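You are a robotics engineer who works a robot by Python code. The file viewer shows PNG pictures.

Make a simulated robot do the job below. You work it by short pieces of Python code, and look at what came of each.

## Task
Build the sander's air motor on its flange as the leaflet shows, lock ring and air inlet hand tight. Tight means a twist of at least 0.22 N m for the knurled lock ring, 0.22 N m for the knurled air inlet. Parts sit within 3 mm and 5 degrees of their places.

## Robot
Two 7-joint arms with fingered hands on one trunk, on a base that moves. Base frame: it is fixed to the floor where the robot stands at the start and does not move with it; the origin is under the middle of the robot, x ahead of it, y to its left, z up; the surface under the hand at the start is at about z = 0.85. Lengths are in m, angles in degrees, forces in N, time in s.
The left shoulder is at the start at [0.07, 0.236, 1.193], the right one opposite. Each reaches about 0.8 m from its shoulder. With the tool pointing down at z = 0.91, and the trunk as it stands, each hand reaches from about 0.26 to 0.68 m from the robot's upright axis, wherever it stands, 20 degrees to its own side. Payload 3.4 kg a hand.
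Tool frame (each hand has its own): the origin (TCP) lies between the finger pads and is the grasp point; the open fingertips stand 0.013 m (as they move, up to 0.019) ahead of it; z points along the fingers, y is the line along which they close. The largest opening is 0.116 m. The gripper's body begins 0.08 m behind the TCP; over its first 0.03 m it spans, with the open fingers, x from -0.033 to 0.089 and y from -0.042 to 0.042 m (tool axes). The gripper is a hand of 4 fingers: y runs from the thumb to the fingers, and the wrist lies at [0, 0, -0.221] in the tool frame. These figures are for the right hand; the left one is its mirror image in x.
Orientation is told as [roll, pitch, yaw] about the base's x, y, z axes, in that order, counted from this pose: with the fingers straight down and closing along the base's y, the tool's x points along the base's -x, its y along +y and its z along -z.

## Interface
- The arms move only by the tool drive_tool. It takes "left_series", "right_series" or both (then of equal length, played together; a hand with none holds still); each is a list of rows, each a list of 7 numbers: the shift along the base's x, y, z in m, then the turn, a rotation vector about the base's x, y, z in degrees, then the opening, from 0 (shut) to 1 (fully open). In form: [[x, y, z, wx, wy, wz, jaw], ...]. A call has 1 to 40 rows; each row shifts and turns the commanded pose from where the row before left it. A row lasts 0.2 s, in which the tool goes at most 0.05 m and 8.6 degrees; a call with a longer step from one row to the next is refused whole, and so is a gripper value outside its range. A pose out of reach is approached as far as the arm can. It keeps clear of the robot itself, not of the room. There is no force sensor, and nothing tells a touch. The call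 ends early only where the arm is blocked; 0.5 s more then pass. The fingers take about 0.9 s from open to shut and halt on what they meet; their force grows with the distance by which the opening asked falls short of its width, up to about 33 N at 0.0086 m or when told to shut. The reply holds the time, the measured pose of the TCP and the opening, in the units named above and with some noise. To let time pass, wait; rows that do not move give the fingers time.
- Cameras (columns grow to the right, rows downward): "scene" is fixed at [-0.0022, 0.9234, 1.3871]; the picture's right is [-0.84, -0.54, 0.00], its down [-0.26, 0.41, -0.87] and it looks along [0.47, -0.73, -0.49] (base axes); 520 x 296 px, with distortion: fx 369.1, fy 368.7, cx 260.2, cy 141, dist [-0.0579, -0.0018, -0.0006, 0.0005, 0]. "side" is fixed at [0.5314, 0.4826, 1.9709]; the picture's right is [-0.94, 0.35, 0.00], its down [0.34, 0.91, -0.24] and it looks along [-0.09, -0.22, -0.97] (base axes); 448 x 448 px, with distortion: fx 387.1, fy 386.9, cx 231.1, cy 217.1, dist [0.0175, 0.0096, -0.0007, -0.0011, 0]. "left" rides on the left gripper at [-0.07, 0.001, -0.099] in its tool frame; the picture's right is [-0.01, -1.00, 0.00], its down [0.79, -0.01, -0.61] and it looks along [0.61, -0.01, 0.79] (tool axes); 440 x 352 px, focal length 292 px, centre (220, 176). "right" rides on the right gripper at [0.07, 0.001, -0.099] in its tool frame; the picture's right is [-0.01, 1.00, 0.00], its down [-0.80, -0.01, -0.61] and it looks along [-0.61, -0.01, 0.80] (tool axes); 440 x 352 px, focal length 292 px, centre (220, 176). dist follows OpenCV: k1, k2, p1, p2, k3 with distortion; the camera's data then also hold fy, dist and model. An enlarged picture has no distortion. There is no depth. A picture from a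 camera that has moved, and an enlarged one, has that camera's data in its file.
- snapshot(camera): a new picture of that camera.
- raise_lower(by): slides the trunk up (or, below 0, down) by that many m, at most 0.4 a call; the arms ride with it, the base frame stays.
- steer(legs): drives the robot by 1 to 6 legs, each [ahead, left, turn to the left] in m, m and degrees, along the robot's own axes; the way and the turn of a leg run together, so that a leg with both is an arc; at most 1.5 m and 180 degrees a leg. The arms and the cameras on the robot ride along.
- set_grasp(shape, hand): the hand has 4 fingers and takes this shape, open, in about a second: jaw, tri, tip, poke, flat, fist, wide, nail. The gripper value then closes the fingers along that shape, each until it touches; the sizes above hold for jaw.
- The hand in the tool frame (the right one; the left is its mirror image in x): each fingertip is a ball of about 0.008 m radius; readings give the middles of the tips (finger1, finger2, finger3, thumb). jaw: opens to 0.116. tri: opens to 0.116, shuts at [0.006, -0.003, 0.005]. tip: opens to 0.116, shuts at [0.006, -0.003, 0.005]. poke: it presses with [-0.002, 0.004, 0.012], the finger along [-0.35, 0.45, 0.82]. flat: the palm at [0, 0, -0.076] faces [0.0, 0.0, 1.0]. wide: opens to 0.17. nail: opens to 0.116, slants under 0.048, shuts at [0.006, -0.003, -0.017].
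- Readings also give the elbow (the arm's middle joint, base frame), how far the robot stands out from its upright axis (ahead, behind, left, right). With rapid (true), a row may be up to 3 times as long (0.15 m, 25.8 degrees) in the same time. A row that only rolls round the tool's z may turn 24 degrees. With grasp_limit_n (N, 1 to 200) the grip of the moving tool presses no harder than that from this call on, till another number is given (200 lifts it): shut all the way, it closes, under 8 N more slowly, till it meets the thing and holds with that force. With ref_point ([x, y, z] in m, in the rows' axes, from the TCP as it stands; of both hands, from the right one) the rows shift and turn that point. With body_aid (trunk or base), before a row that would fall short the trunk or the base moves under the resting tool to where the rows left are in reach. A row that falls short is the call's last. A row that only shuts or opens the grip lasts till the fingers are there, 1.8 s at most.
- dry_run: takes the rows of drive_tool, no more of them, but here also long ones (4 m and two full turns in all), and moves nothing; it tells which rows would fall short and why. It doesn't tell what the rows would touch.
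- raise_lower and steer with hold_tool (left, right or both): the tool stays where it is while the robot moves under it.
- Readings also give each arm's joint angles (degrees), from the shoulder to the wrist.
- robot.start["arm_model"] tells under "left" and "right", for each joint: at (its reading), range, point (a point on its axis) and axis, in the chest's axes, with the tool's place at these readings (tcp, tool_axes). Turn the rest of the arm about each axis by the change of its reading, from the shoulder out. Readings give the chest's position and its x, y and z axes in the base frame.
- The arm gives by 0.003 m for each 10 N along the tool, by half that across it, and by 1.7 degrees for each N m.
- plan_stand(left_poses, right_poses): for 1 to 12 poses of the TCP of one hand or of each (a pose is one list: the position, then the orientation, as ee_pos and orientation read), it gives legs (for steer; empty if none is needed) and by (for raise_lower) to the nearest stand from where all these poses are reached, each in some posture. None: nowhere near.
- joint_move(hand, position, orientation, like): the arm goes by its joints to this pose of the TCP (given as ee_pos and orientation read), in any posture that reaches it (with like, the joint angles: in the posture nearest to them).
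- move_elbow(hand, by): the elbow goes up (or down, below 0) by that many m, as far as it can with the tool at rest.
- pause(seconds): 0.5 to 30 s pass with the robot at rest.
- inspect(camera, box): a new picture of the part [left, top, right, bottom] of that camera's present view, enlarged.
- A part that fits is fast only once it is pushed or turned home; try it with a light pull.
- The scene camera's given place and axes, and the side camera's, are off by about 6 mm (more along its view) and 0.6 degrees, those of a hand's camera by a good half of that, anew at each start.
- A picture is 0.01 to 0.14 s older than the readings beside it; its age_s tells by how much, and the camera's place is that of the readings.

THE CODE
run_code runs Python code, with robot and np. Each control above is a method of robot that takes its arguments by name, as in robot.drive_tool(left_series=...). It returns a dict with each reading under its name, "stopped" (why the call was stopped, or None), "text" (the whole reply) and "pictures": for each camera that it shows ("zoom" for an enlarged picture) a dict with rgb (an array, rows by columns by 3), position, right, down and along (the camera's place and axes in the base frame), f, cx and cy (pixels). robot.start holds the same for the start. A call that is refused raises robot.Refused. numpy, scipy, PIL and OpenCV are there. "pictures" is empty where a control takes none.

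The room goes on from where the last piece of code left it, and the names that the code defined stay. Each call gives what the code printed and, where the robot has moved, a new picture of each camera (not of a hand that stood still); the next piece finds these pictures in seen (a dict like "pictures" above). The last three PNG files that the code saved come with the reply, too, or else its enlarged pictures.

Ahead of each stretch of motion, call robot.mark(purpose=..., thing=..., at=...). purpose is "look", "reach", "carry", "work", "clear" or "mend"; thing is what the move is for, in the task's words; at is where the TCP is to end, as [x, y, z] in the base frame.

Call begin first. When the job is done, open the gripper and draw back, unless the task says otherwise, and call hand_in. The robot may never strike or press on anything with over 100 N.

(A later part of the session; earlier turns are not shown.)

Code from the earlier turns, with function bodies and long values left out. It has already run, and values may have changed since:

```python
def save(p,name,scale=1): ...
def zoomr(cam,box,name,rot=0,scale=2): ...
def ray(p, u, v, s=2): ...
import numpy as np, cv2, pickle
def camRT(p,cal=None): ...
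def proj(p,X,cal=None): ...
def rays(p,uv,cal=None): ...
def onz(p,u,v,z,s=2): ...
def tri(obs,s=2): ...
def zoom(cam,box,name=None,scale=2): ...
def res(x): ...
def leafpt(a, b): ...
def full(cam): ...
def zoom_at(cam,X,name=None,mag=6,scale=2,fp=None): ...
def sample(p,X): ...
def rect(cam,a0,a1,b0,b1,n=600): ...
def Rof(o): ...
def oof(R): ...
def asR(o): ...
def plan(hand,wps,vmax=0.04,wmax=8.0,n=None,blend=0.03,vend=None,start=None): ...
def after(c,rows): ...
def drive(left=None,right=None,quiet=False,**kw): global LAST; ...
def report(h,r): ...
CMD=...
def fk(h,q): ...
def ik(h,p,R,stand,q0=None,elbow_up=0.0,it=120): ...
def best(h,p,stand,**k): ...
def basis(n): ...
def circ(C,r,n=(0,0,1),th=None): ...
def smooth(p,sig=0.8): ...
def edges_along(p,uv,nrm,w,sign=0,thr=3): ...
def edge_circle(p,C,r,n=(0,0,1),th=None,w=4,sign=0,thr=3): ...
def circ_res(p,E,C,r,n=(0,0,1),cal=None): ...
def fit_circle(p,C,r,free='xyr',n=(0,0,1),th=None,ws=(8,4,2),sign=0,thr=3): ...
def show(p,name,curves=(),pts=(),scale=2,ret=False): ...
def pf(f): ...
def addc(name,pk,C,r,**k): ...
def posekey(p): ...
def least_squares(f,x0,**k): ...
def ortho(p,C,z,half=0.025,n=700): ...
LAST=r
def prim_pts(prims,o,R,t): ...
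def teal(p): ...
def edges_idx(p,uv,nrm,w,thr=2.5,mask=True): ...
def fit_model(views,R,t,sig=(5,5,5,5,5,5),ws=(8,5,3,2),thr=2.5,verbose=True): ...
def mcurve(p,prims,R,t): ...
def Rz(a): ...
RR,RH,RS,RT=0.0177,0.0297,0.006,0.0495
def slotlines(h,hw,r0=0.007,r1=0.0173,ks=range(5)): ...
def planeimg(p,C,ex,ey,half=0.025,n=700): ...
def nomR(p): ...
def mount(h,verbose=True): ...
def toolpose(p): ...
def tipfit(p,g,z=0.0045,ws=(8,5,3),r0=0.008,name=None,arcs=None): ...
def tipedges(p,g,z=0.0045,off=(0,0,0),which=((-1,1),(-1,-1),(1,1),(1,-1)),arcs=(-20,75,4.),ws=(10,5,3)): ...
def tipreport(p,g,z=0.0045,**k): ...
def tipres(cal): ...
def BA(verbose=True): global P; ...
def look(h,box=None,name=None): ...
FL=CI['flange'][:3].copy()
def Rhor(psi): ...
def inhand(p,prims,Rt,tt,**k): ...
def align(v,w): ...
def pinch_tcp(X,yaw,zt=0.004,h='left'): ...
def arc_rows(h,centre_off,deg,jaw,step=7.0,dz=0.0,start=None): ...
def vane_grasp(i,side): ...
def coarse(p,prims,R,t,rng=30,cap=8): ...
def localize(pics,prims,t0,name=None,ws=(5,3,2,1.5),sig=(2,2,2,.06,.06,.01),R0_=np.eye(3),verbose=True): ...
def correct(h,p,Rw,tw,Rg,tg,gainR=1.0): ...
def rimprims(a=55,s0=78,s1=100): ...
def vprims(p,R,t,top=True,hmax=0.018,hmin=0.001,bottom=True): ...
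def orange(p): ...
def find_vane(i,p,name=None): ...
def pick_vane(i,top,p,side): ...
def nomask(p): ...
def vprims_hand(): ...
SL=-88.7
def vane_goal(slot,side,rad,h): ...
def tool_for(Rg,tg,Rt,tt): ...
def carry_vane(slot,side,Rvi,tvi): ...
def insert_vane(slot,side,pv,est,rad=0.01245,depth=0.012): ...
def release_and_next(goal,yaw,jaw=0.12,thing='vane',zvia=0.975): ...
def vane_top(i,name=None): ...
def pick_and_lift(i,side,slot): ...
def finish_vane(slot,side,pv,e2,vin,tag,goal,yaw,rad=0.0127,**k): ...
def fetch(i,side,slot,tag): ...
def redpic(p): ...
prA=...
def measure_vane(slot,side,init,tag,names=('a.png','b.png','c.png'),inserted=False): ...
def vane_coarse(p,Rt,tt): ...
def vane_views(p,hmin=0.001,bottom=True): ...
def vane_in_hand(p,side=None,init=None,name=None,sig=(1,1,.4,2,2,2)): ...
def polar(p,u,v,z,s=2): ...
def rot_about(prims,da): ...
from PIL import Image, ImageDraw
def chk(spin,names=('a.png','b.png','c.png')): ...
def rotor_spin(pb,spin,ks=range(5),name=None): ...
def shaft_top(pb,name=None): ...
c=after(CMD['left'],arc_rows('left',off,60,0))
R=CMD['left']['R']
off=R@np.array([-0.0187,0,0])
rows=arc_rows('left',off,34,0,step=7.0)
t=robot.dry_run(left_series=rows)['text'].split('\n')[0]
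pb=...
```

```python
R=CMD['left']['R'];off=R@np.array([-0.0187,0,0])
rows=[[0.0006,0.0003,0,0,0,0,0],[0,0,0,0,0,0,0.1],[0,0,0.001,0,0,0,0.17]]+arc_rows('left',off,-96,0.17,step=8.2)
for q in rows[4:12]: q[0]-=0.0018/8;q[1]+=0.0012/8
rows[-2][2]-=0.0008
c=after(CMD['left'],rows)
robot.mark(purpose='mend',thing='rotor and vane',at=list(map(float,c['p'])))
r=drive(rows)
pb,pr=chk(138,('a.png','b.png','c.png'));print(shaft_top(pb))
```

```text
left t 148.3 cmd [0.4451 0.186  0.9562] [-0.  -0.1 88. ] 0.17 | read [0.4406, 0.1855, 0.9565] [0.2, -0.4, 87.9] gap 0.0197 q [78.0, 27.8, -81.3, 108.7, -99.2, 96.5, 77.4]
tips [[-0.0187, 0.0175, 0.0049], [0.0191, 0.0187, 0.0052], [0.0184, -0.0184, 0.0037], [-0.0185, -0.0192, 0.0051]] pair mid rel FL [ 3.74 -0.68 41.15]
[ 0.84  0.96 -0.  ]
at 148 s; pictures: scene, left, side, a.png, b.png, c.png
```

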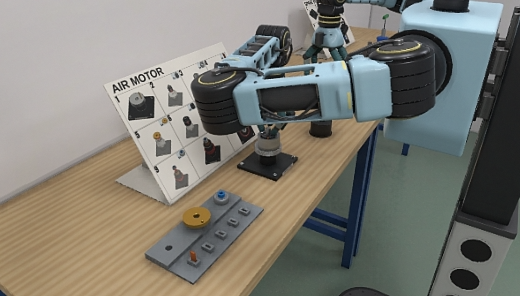

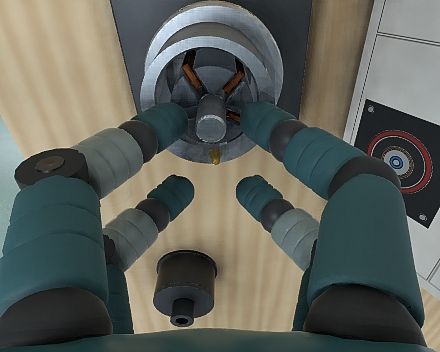

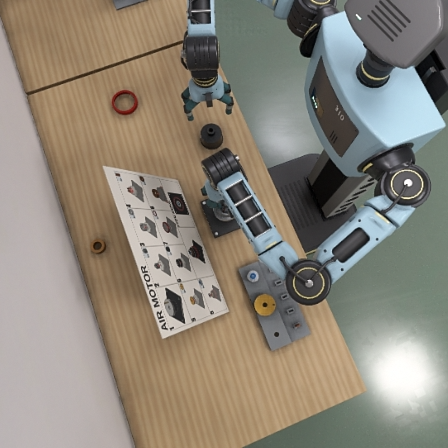

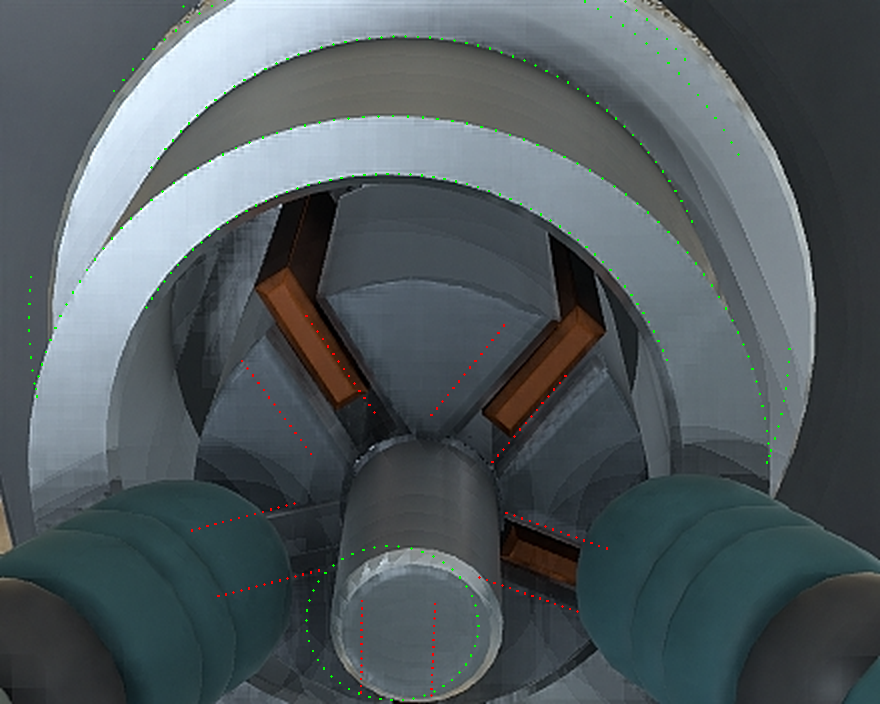

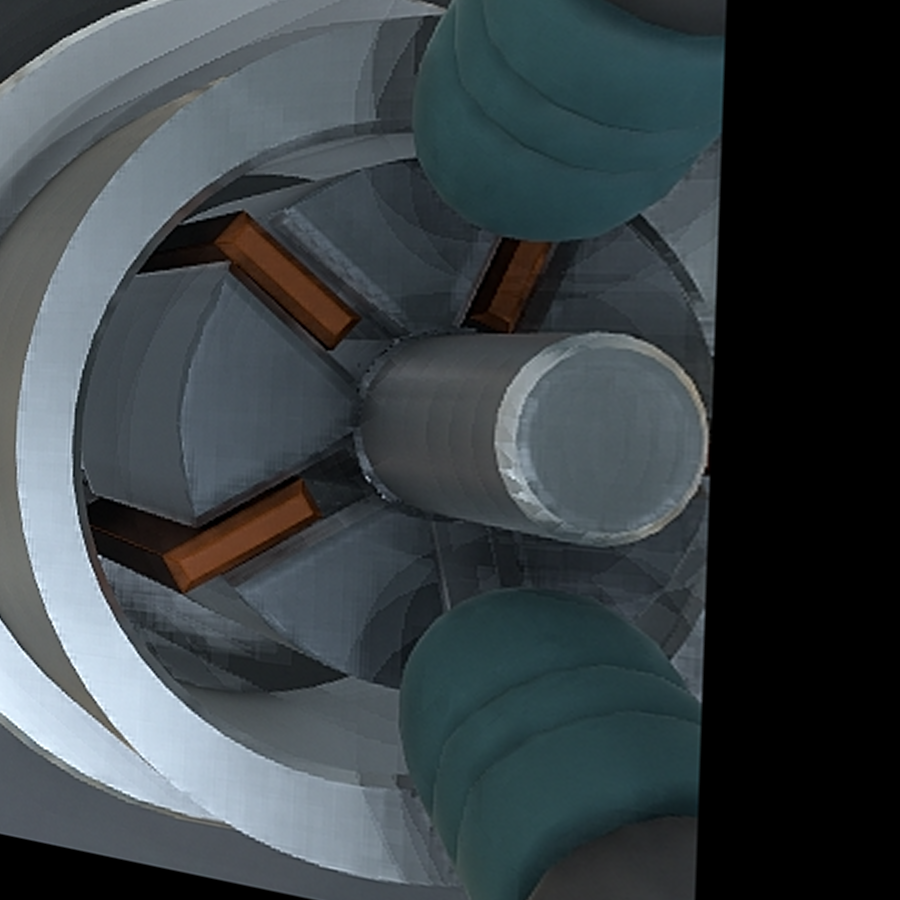

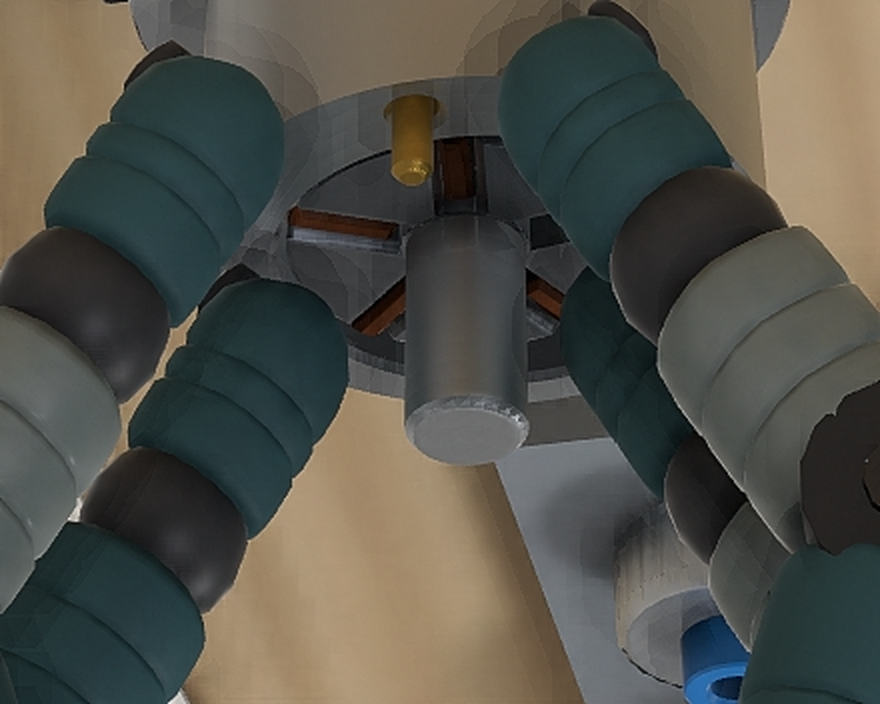

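```python
FBOX=[125,0,305,144]
prF=[('arc',0,0.03495,-75,75),('arc',-0.0005,0.03545,80,98),('arc',-0.0005,0.03545,-98,-80)]
prC=[('arc',0,0.029,-55,55),('arc',0.03,0.029,-75,75)]
def state(names=('a.png','b.png',None),spin=None):
    pb=look('left',FBOX)
    d=localize([pb],prF,FL,verbose=False,ws=(8,5,3,2,1.5),sig=(2,2,1,.06,.06,.01))
    t1=coarse(pb,prC,np.eye(3),FL)
    Rc,tc=fit_model([(pb,prC)],np.eye(3),np.r_[t1[:2],FL[2]],sig=(2,2,.05,.02,.02,.01),ws=(8,5,3,2),verbose=False)
    R_,t_=toolpose(pb);ft=np.array(LAST['left_fingertips']);mid=(ft[0]+ft[3])/2
    e=t_+R_@mid-FL;st=shaft_top(pb)
    print('dpose',(d[:3]*1000).round(2),'cylinder',((tc-FL)*1000).round(2),'pair',(e*1000).round(2),'shaft top',st,'tips y',ft[:,1])
    cur=[mcurve(pb,prF,np.eye(3),FL),mcurve(pb,prC,Rc,tc),mcurve(pb,[('arc',0.0495,0.005,0,359)],np.eye(3),FL+st/1000)]
    if names[0]: show(pb,names[0],cur)
    if names[1]:
        im=Image.fromarray(ortho(pb,FL,FL[2]+RH,0.03,900).astype(np.uint8));dr=ImageDraw.Draw(im)
        for rr in (7.05,17.75,20.75): dr.ellipse([450-15*rr,450-15*rr,450+15*rr,450+15*rr],outline=(0,255,0))
        if spin is not None:
            for k in range(5):
                a=np.radians(SL+spin+72*k);dr.line([450-15*7*np.sin(a),450-15*7*np.cos(a),450-15*24*np.sin(a),450-15*24*np.cos(a)],fill=(255,255,0))
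        im.save(names[1])
    if names[2]: zoom_at('right',FL+[0,0,0.04],names[2])
    return pb,e,st/1000,tc-FL
pb,e,st,cy=state(spin=138)
```

```text
dpose [ 1.46 -2.19  1.24] cylinder [-2.52 -2.02  0.01] pair [ 1.25 -2.45 42.53] shaft top [-0.31 -1.23 -0.  ] tips y [ 0.0175  0.0187 -0.0184 -0.0192]
at 148 s; pictures: a.png, b.png
```

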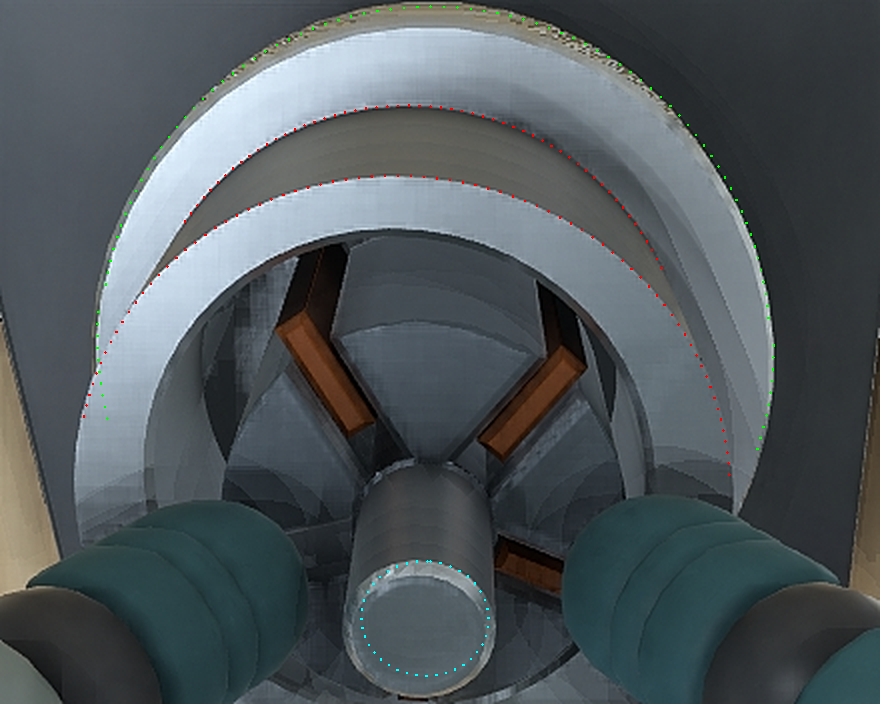

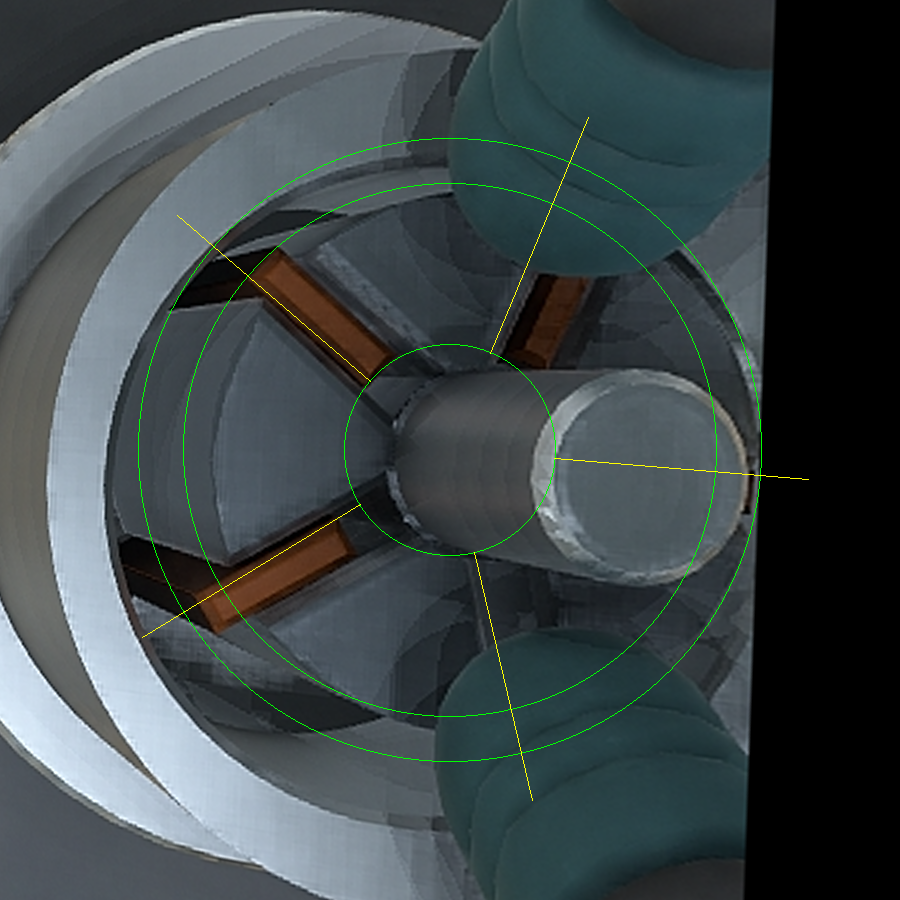

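```python
prF=[('arc',0,0.03495,-60,60),prA[1],prA[2],prA[3]]
pb,e,st,cy=state(spin=138)
```

```text
dpose [ 1.85 -0.78 -0.91] cylinder [-2.   -0.33 -0.01] pair [ 1.64 -1.07 40.4 ] shaft top [ 0.61  0.37 -0.  ] tips y [ 0.0175  0.0187 -0.0184 -0.0192]
at 148 s; pictures: a.png, b.png
```

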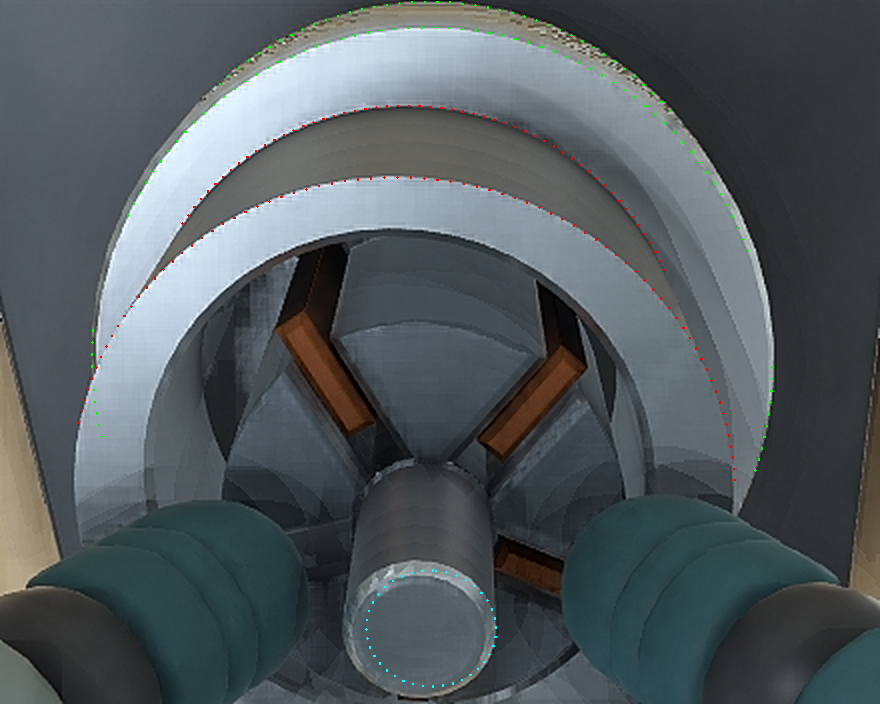

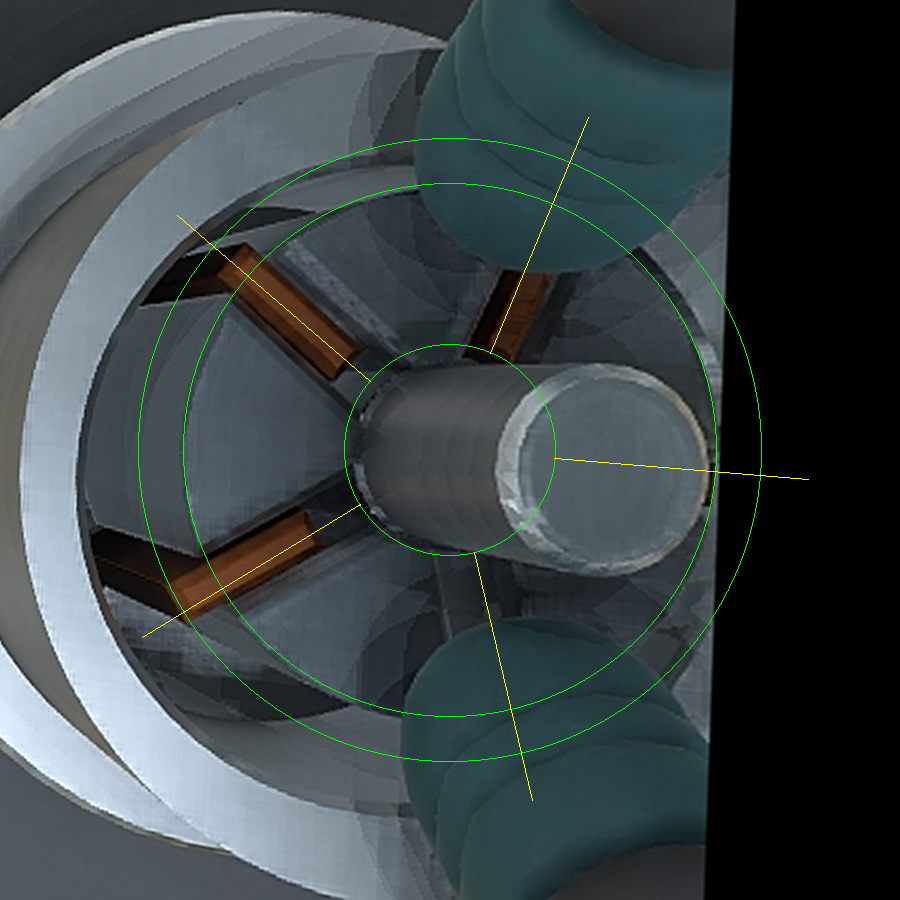

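```python
R=CMD['left']['R'];off=R@np.array([-0.0187,0,0])
pre=[[-0.0013,0.001,0.0036,0,0,0,0.15],[0,0,0,0,0,0,0.1],[0,0,0,0,0,0,0],[0,0,-0.001,0,0,0,0]]
c=after(CMD['left'],pre+arc_rows('left',off,80,0))
robot.mark(purpose='mend',thing='rotor and vane',at=list(map(float,c['p'])))
r=drive(pre+arc_rows('left',off,35,0,step=7.0),grasp_limit_n=9)
pb,e,st,cy=state(('a.png','b.png','c.png'),spin=171)
```

```text
left t 151.3 cmd [0.4546 0.19   0.9588] [  0.   -0.1 123. ] 0 | read [0.4512, 0.1893, 0.9583] [-0.2, -0.4, 122.9] gap 0.0093 q [76.8, 27.8, -79.3, 107.0, -100.0, 97.9, 110.3]
dpose [ 1.48  1.95 -0.55] cylinder [-1.4  -0.62 -0.01] pair [ 0.19  0.97 44.17] shaft top [ 0.62 -0.47  0.  ] tips y [ 0.0098  0.0051 -0.0057 -0.0115]
at 151 s; pictures: scene, left, side, a.png, b.png, c.png
```

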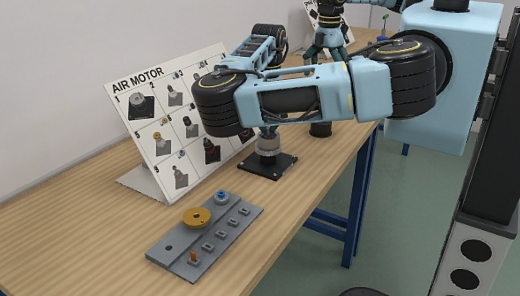

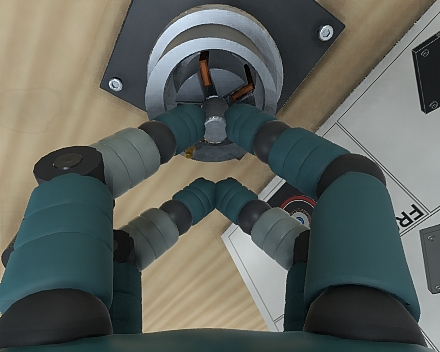

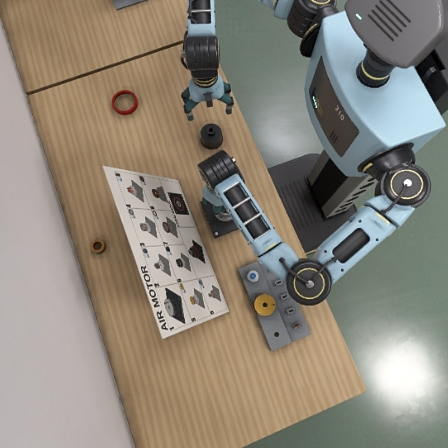

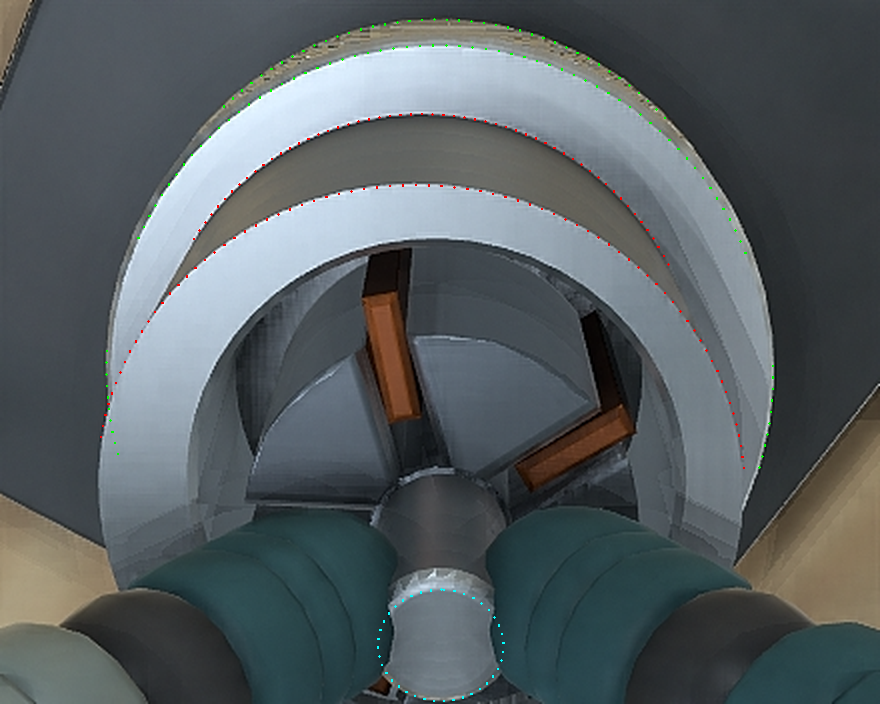

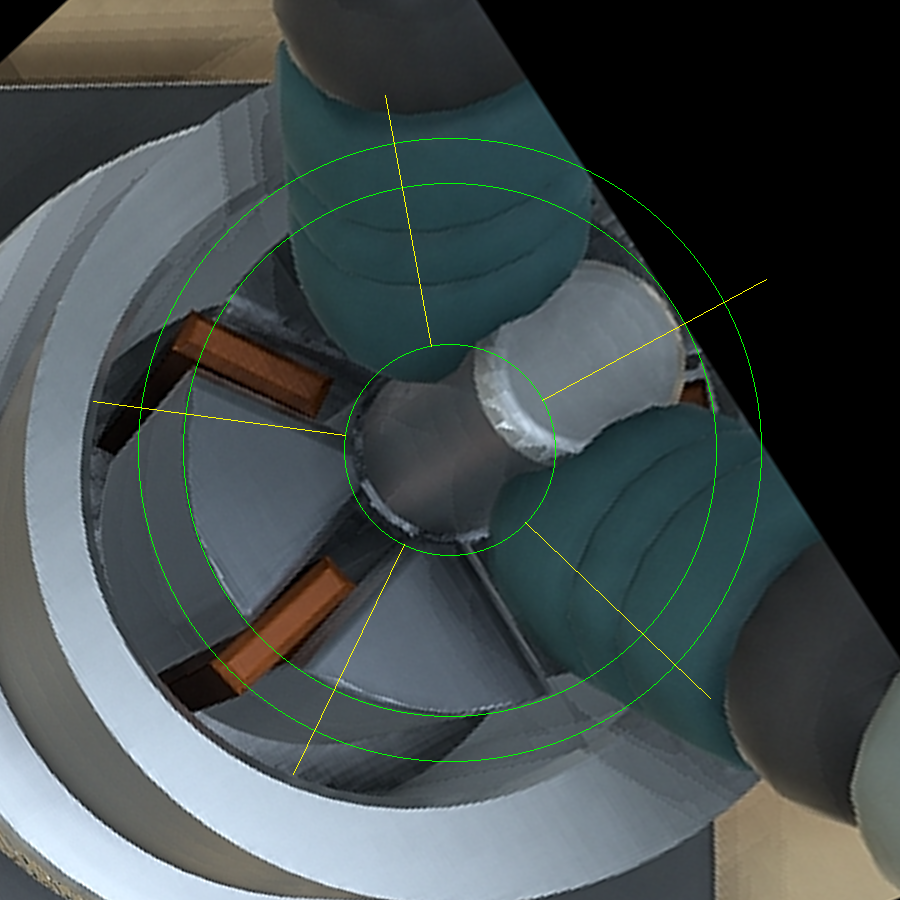

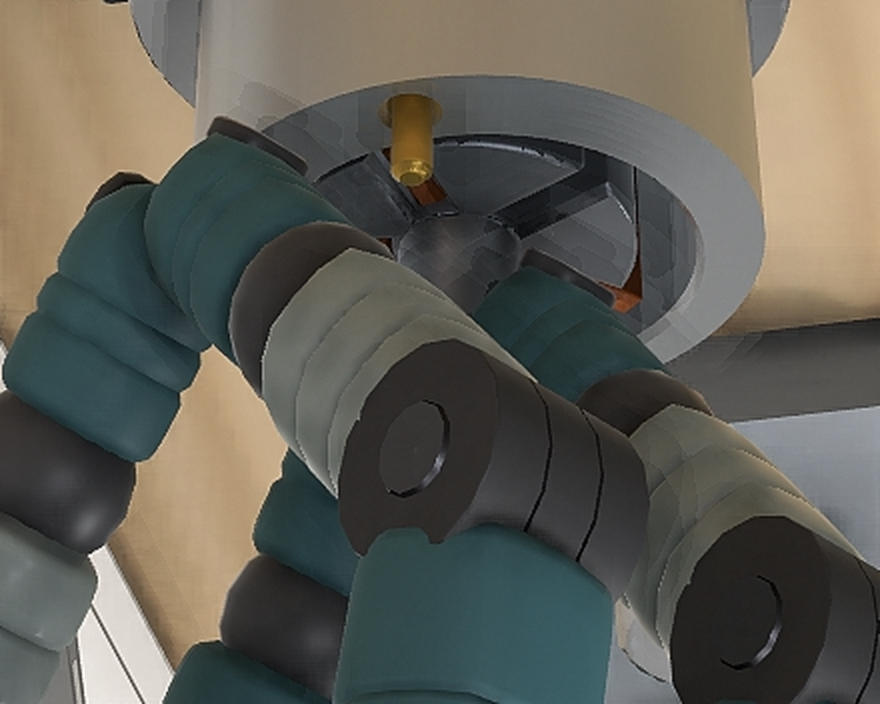

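```python
R=CMD['left']['R'];off=R@np.array([-0.0187,0,0])
print(robot.dry_run(left_series=arc_rows('left',off,80,0,step=7.0))['text'][:400])
r=drive([[0,0,0.0004,0,0,0,0]]+arc_rows('left',off,32,0,step=8.0),grasp_limit_n=200)
pb,e,st,cy=state(('a.png','b.png','c.png'),spin=185)
```

```text
every row is in reach
left fingertips at the last pose, as now bent (base frame): [[0.444, 0.196, 0.955], [0.477, 0.215, 0.956], [0.473, 0.225, 0.956], [0.436, 0.215, 0.954]]
left t 153.1 cmd [0.4614 0.1978 0.9592] [  0.   -0.1 155. ] 0 | read [0.4566, 0.1958, 0.9591] [0.0, -0.3, 155.2] gap 0.0071 q [75.3, 28.7, -77.4, 106.3, -100.9, 98.9, 140.6]
dpose [ 0.11  2.46 -0.95] cylinder [-1.24 -0.52 -0.01] pair [-0.74  1.29 43.73] shaft top [0.84 0.22 0.  ] tips y [ 0.0084  0.0035 -0.0048 -0.0101]
at 153 s; pictures: scene, left, side, a.png, b.png, c.png
```

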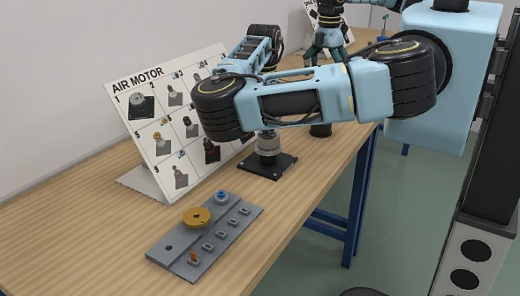

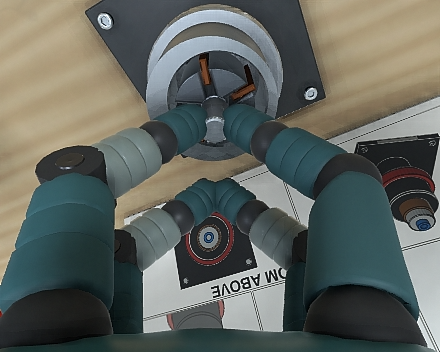

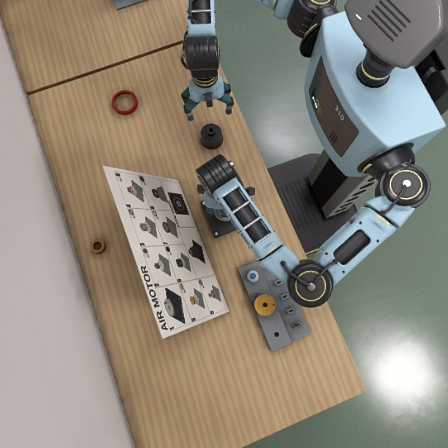

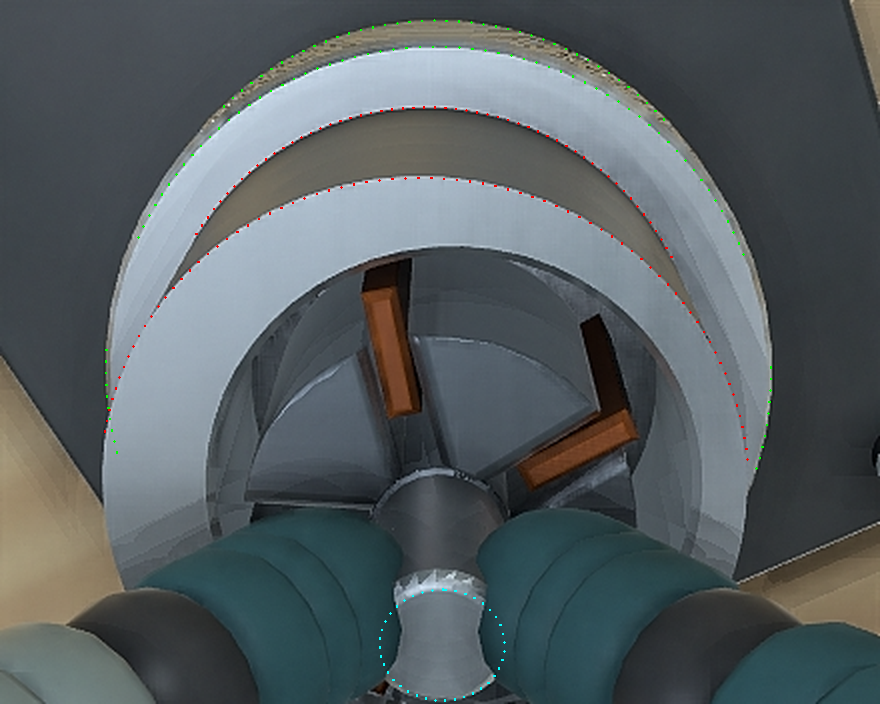

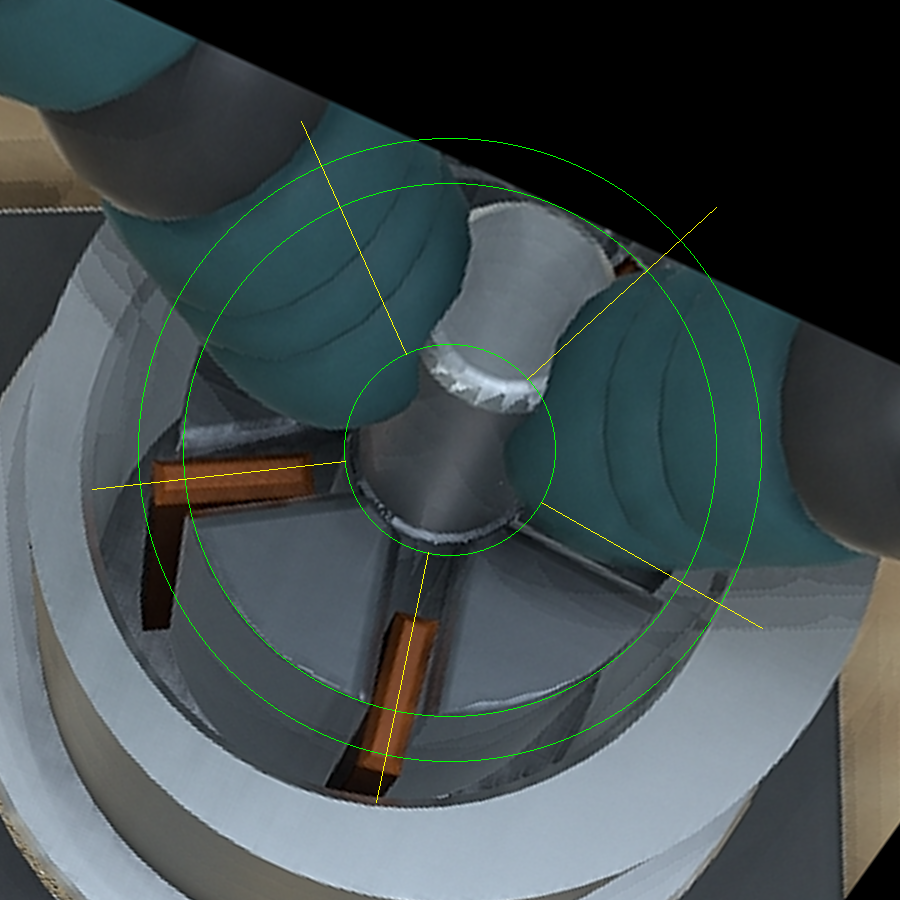

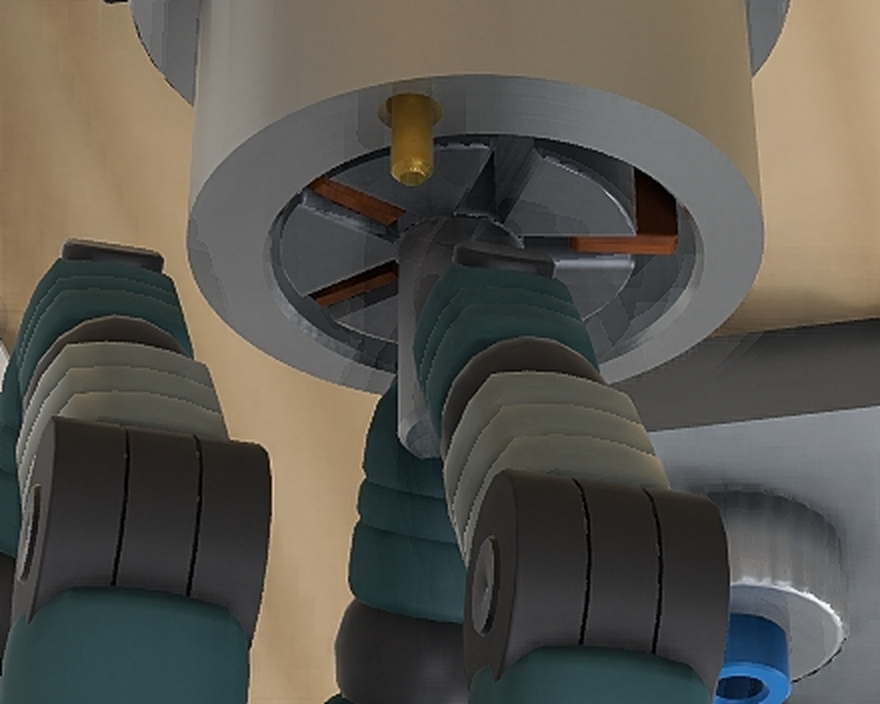

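```python
R=CMD['left']['R'];off=R@np.array([-0.0187,0,0])
for a in (60,80,104):
    print(a,robot.dry_run(left_series=arc_rows('left',off,a,0,step=7.0))['text'][:500]);print()
```

```text
60 every row is in reach
left fingertips at the last pose, as now bent (base frame): [[0.445, 0.198, 0.954], [0.474, 0.223, 0.956], [0.468, 0.231, 0.956], [0.434, 0.213, 0.954]]

80 left hand would fall short: row 10, 11, 12 (row 10: joint 3, 7 at its end (1 is at the shoulder); short by 0.003 m and 6.0 degrees; another posture of the arm reaches the last pose; with body_aid the robot looks for a place from which the rows are in reach)
left fingertips at the last pose, as now bent (base frame): [[0.448, 0.2, 0.954], [0.465, 0.234, 0.956], [0.458, 0.239, 0.956], [0.432, 0.211, 0.954]]

104 left hand would fall short: row 9, 10, 11, 12, 13, 14, 15, 16 (row 9: joint 3, 7 at its end (1 is at the shoulder); short by 0.002 m and 4.0 degrees; another posture of the arm reaches the last pose; with body_aid the robot looks for a place from which the rows are in reach)
left fingertips at the last pose, as now bent (base frame): [[0.449, 0.203, 0.954], [0.452, 0.241, 0.956], [0.443, 0.243, 0.956], [0.43, 0.207, 0.954]]
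at 153 s; pictures: scene, side
```

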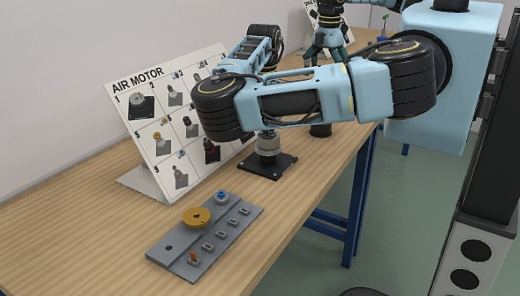

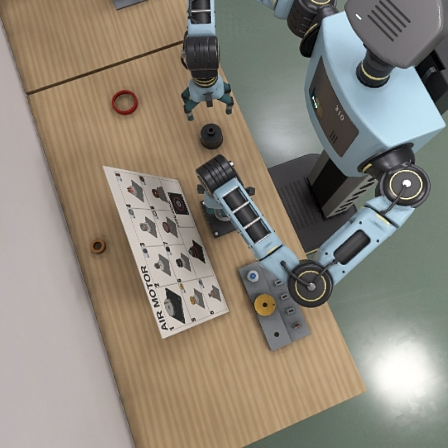

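```python
R=CMD['left']['R'];off=R@np.array([-0.0187,0,0])
rows=[[0.0005,-0.0005,0,0,0,0,0.1],[0,0,0,0,0,0,0.16]]+arc_rows('left',off,-98,0.16,step=8.2)
for q in rows[4:12]: q[0]-=0.0008/8;q[1]+=0.0006/8
rows[-2][2]-=0.0008
c=after(CMD['left'],rows)
robot.mark(purpose='mend',thing='rotor and vane',at=list(map(float,c['p'])))
r=drive(rows)
pb,e,st,cy=state(('a.png','b.png','c.png'),spin=186)
```

```text
left t 157.3 cmd [0.4339 0.1901 0.9584] [-0.  -0.1 57. ] 0.16 | read [0.4295, 0.1891, 0.9575] [0.2, -0.2, 56.8] gap 0.018 q [78.5, 29.4, -81.8, 111.9, -98.5, 96.2, 48.1]
dpose [ 1.22  0.54 -0.49] cylinder [-1.41 -0.6  -0.  ] pair [-0.96  0.94 41.97] shaft top [-0.07  0.43 -0.  ] tips y [ 0.0175  0.0175 -0.0176 -0.0169]
at 157 s; pictures: scene, left, side, a.png, b.png, c.png
```

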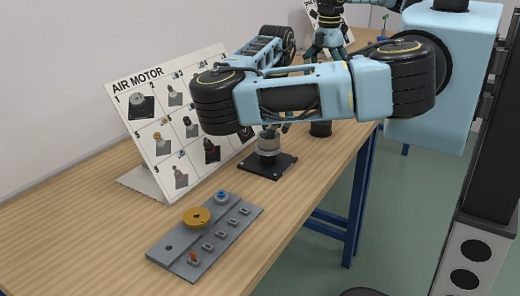

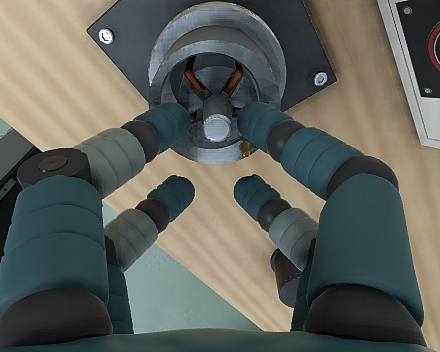

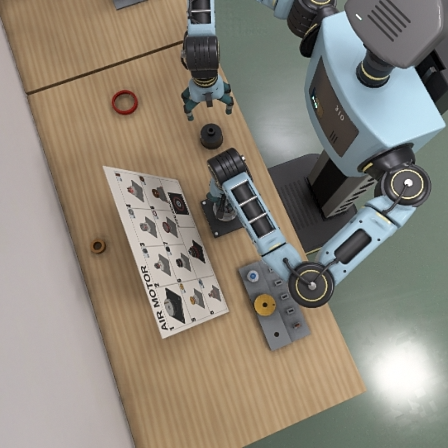

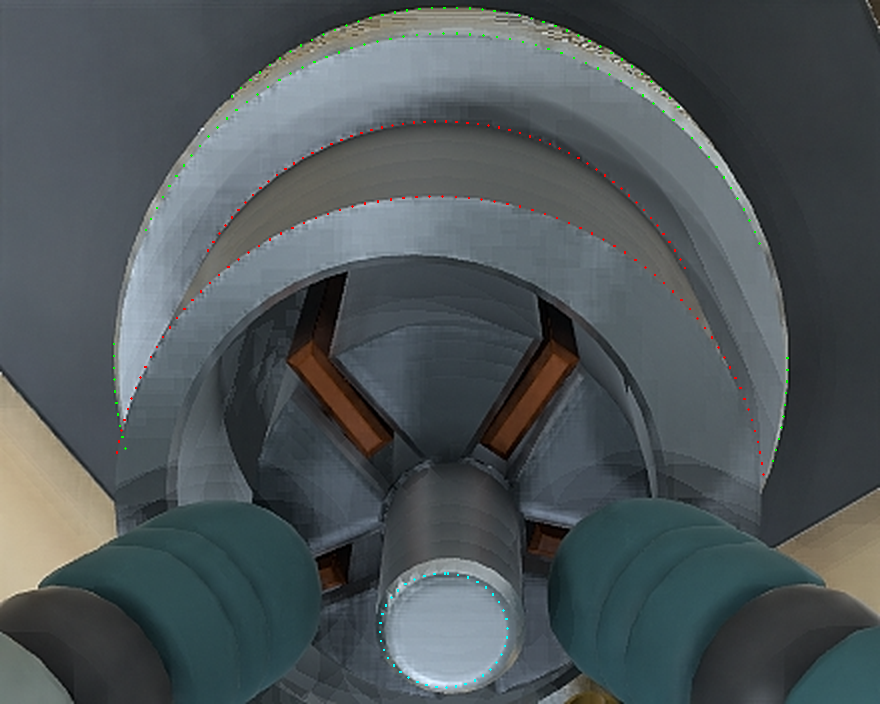

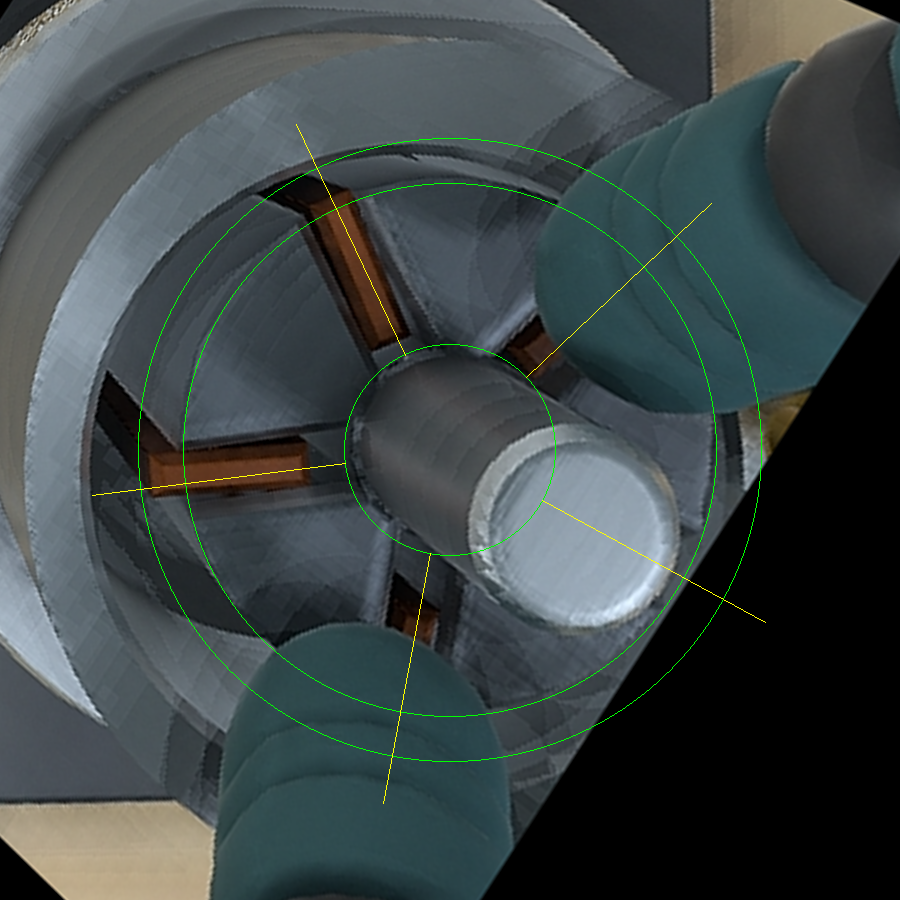

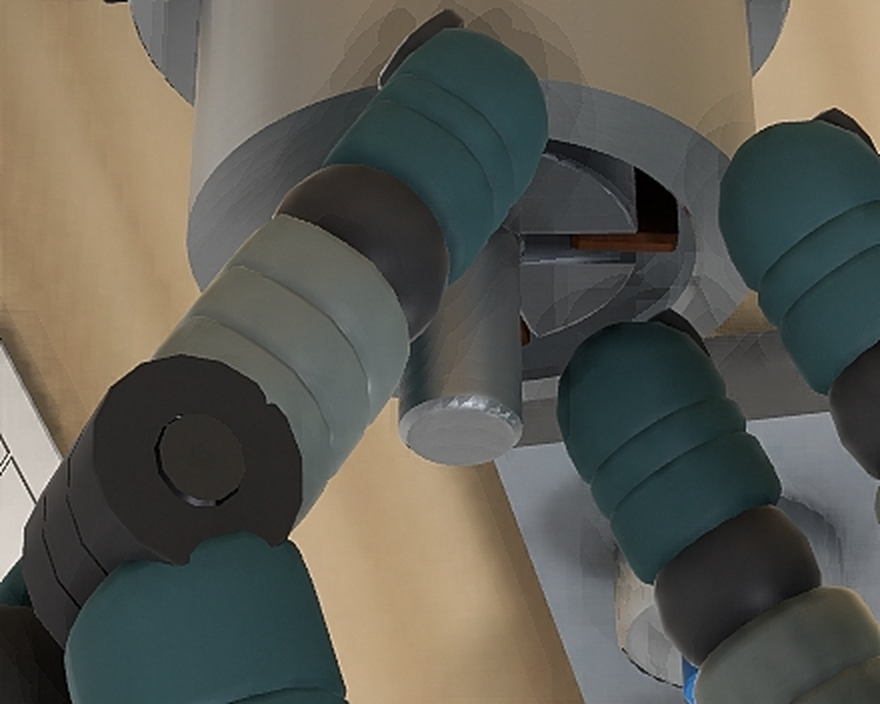

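```python
R=CMD['left']['R'];off=R@np.array([-0.0187,0,0])
pre=[[0.0009,-0.0005,0,0,0,0,0.1],[0,0,0,0,0,0,0]]
c=after(CMD['left'],pre+arc_rows('left',off,105,0))
robot.mark(purpose='mend',thing='rotor and vane',at=list(map(float,c['p'])))
rows=arc_rows('left',off,54,0,step=8.0);rows[0][2]-=0.0006;rows[3][1]-=0.0004
r=drive(pre+rows)
pb,e,st,cy=state(('a.png','b.png','c.png'),spin=237)
```

```text
left t 159.9 cmd [0.4517 0.1874 0.9578] [ -0.   -0.1 111. ] 0 | read [0.4473, 0.1863, 0.9579] [0.2, -0.1, 111.0] gap 0.0062 q [76.9, 27.7, -80.1, 107.4, -99.9, 97.1, 99.1]
dpose [ 1.61  1.7  -0.5 ] cylinder [-1.38 -0.64 -0.01] pair [-0.88 -0.14 42.08] shaft top [-0.33  0.55  0.  ] tips y [ 0.0109  0.0047 -0.0036 -0.0094]
at 160 s; pictures: scene, left, side, a.png, b.png, c.png
```

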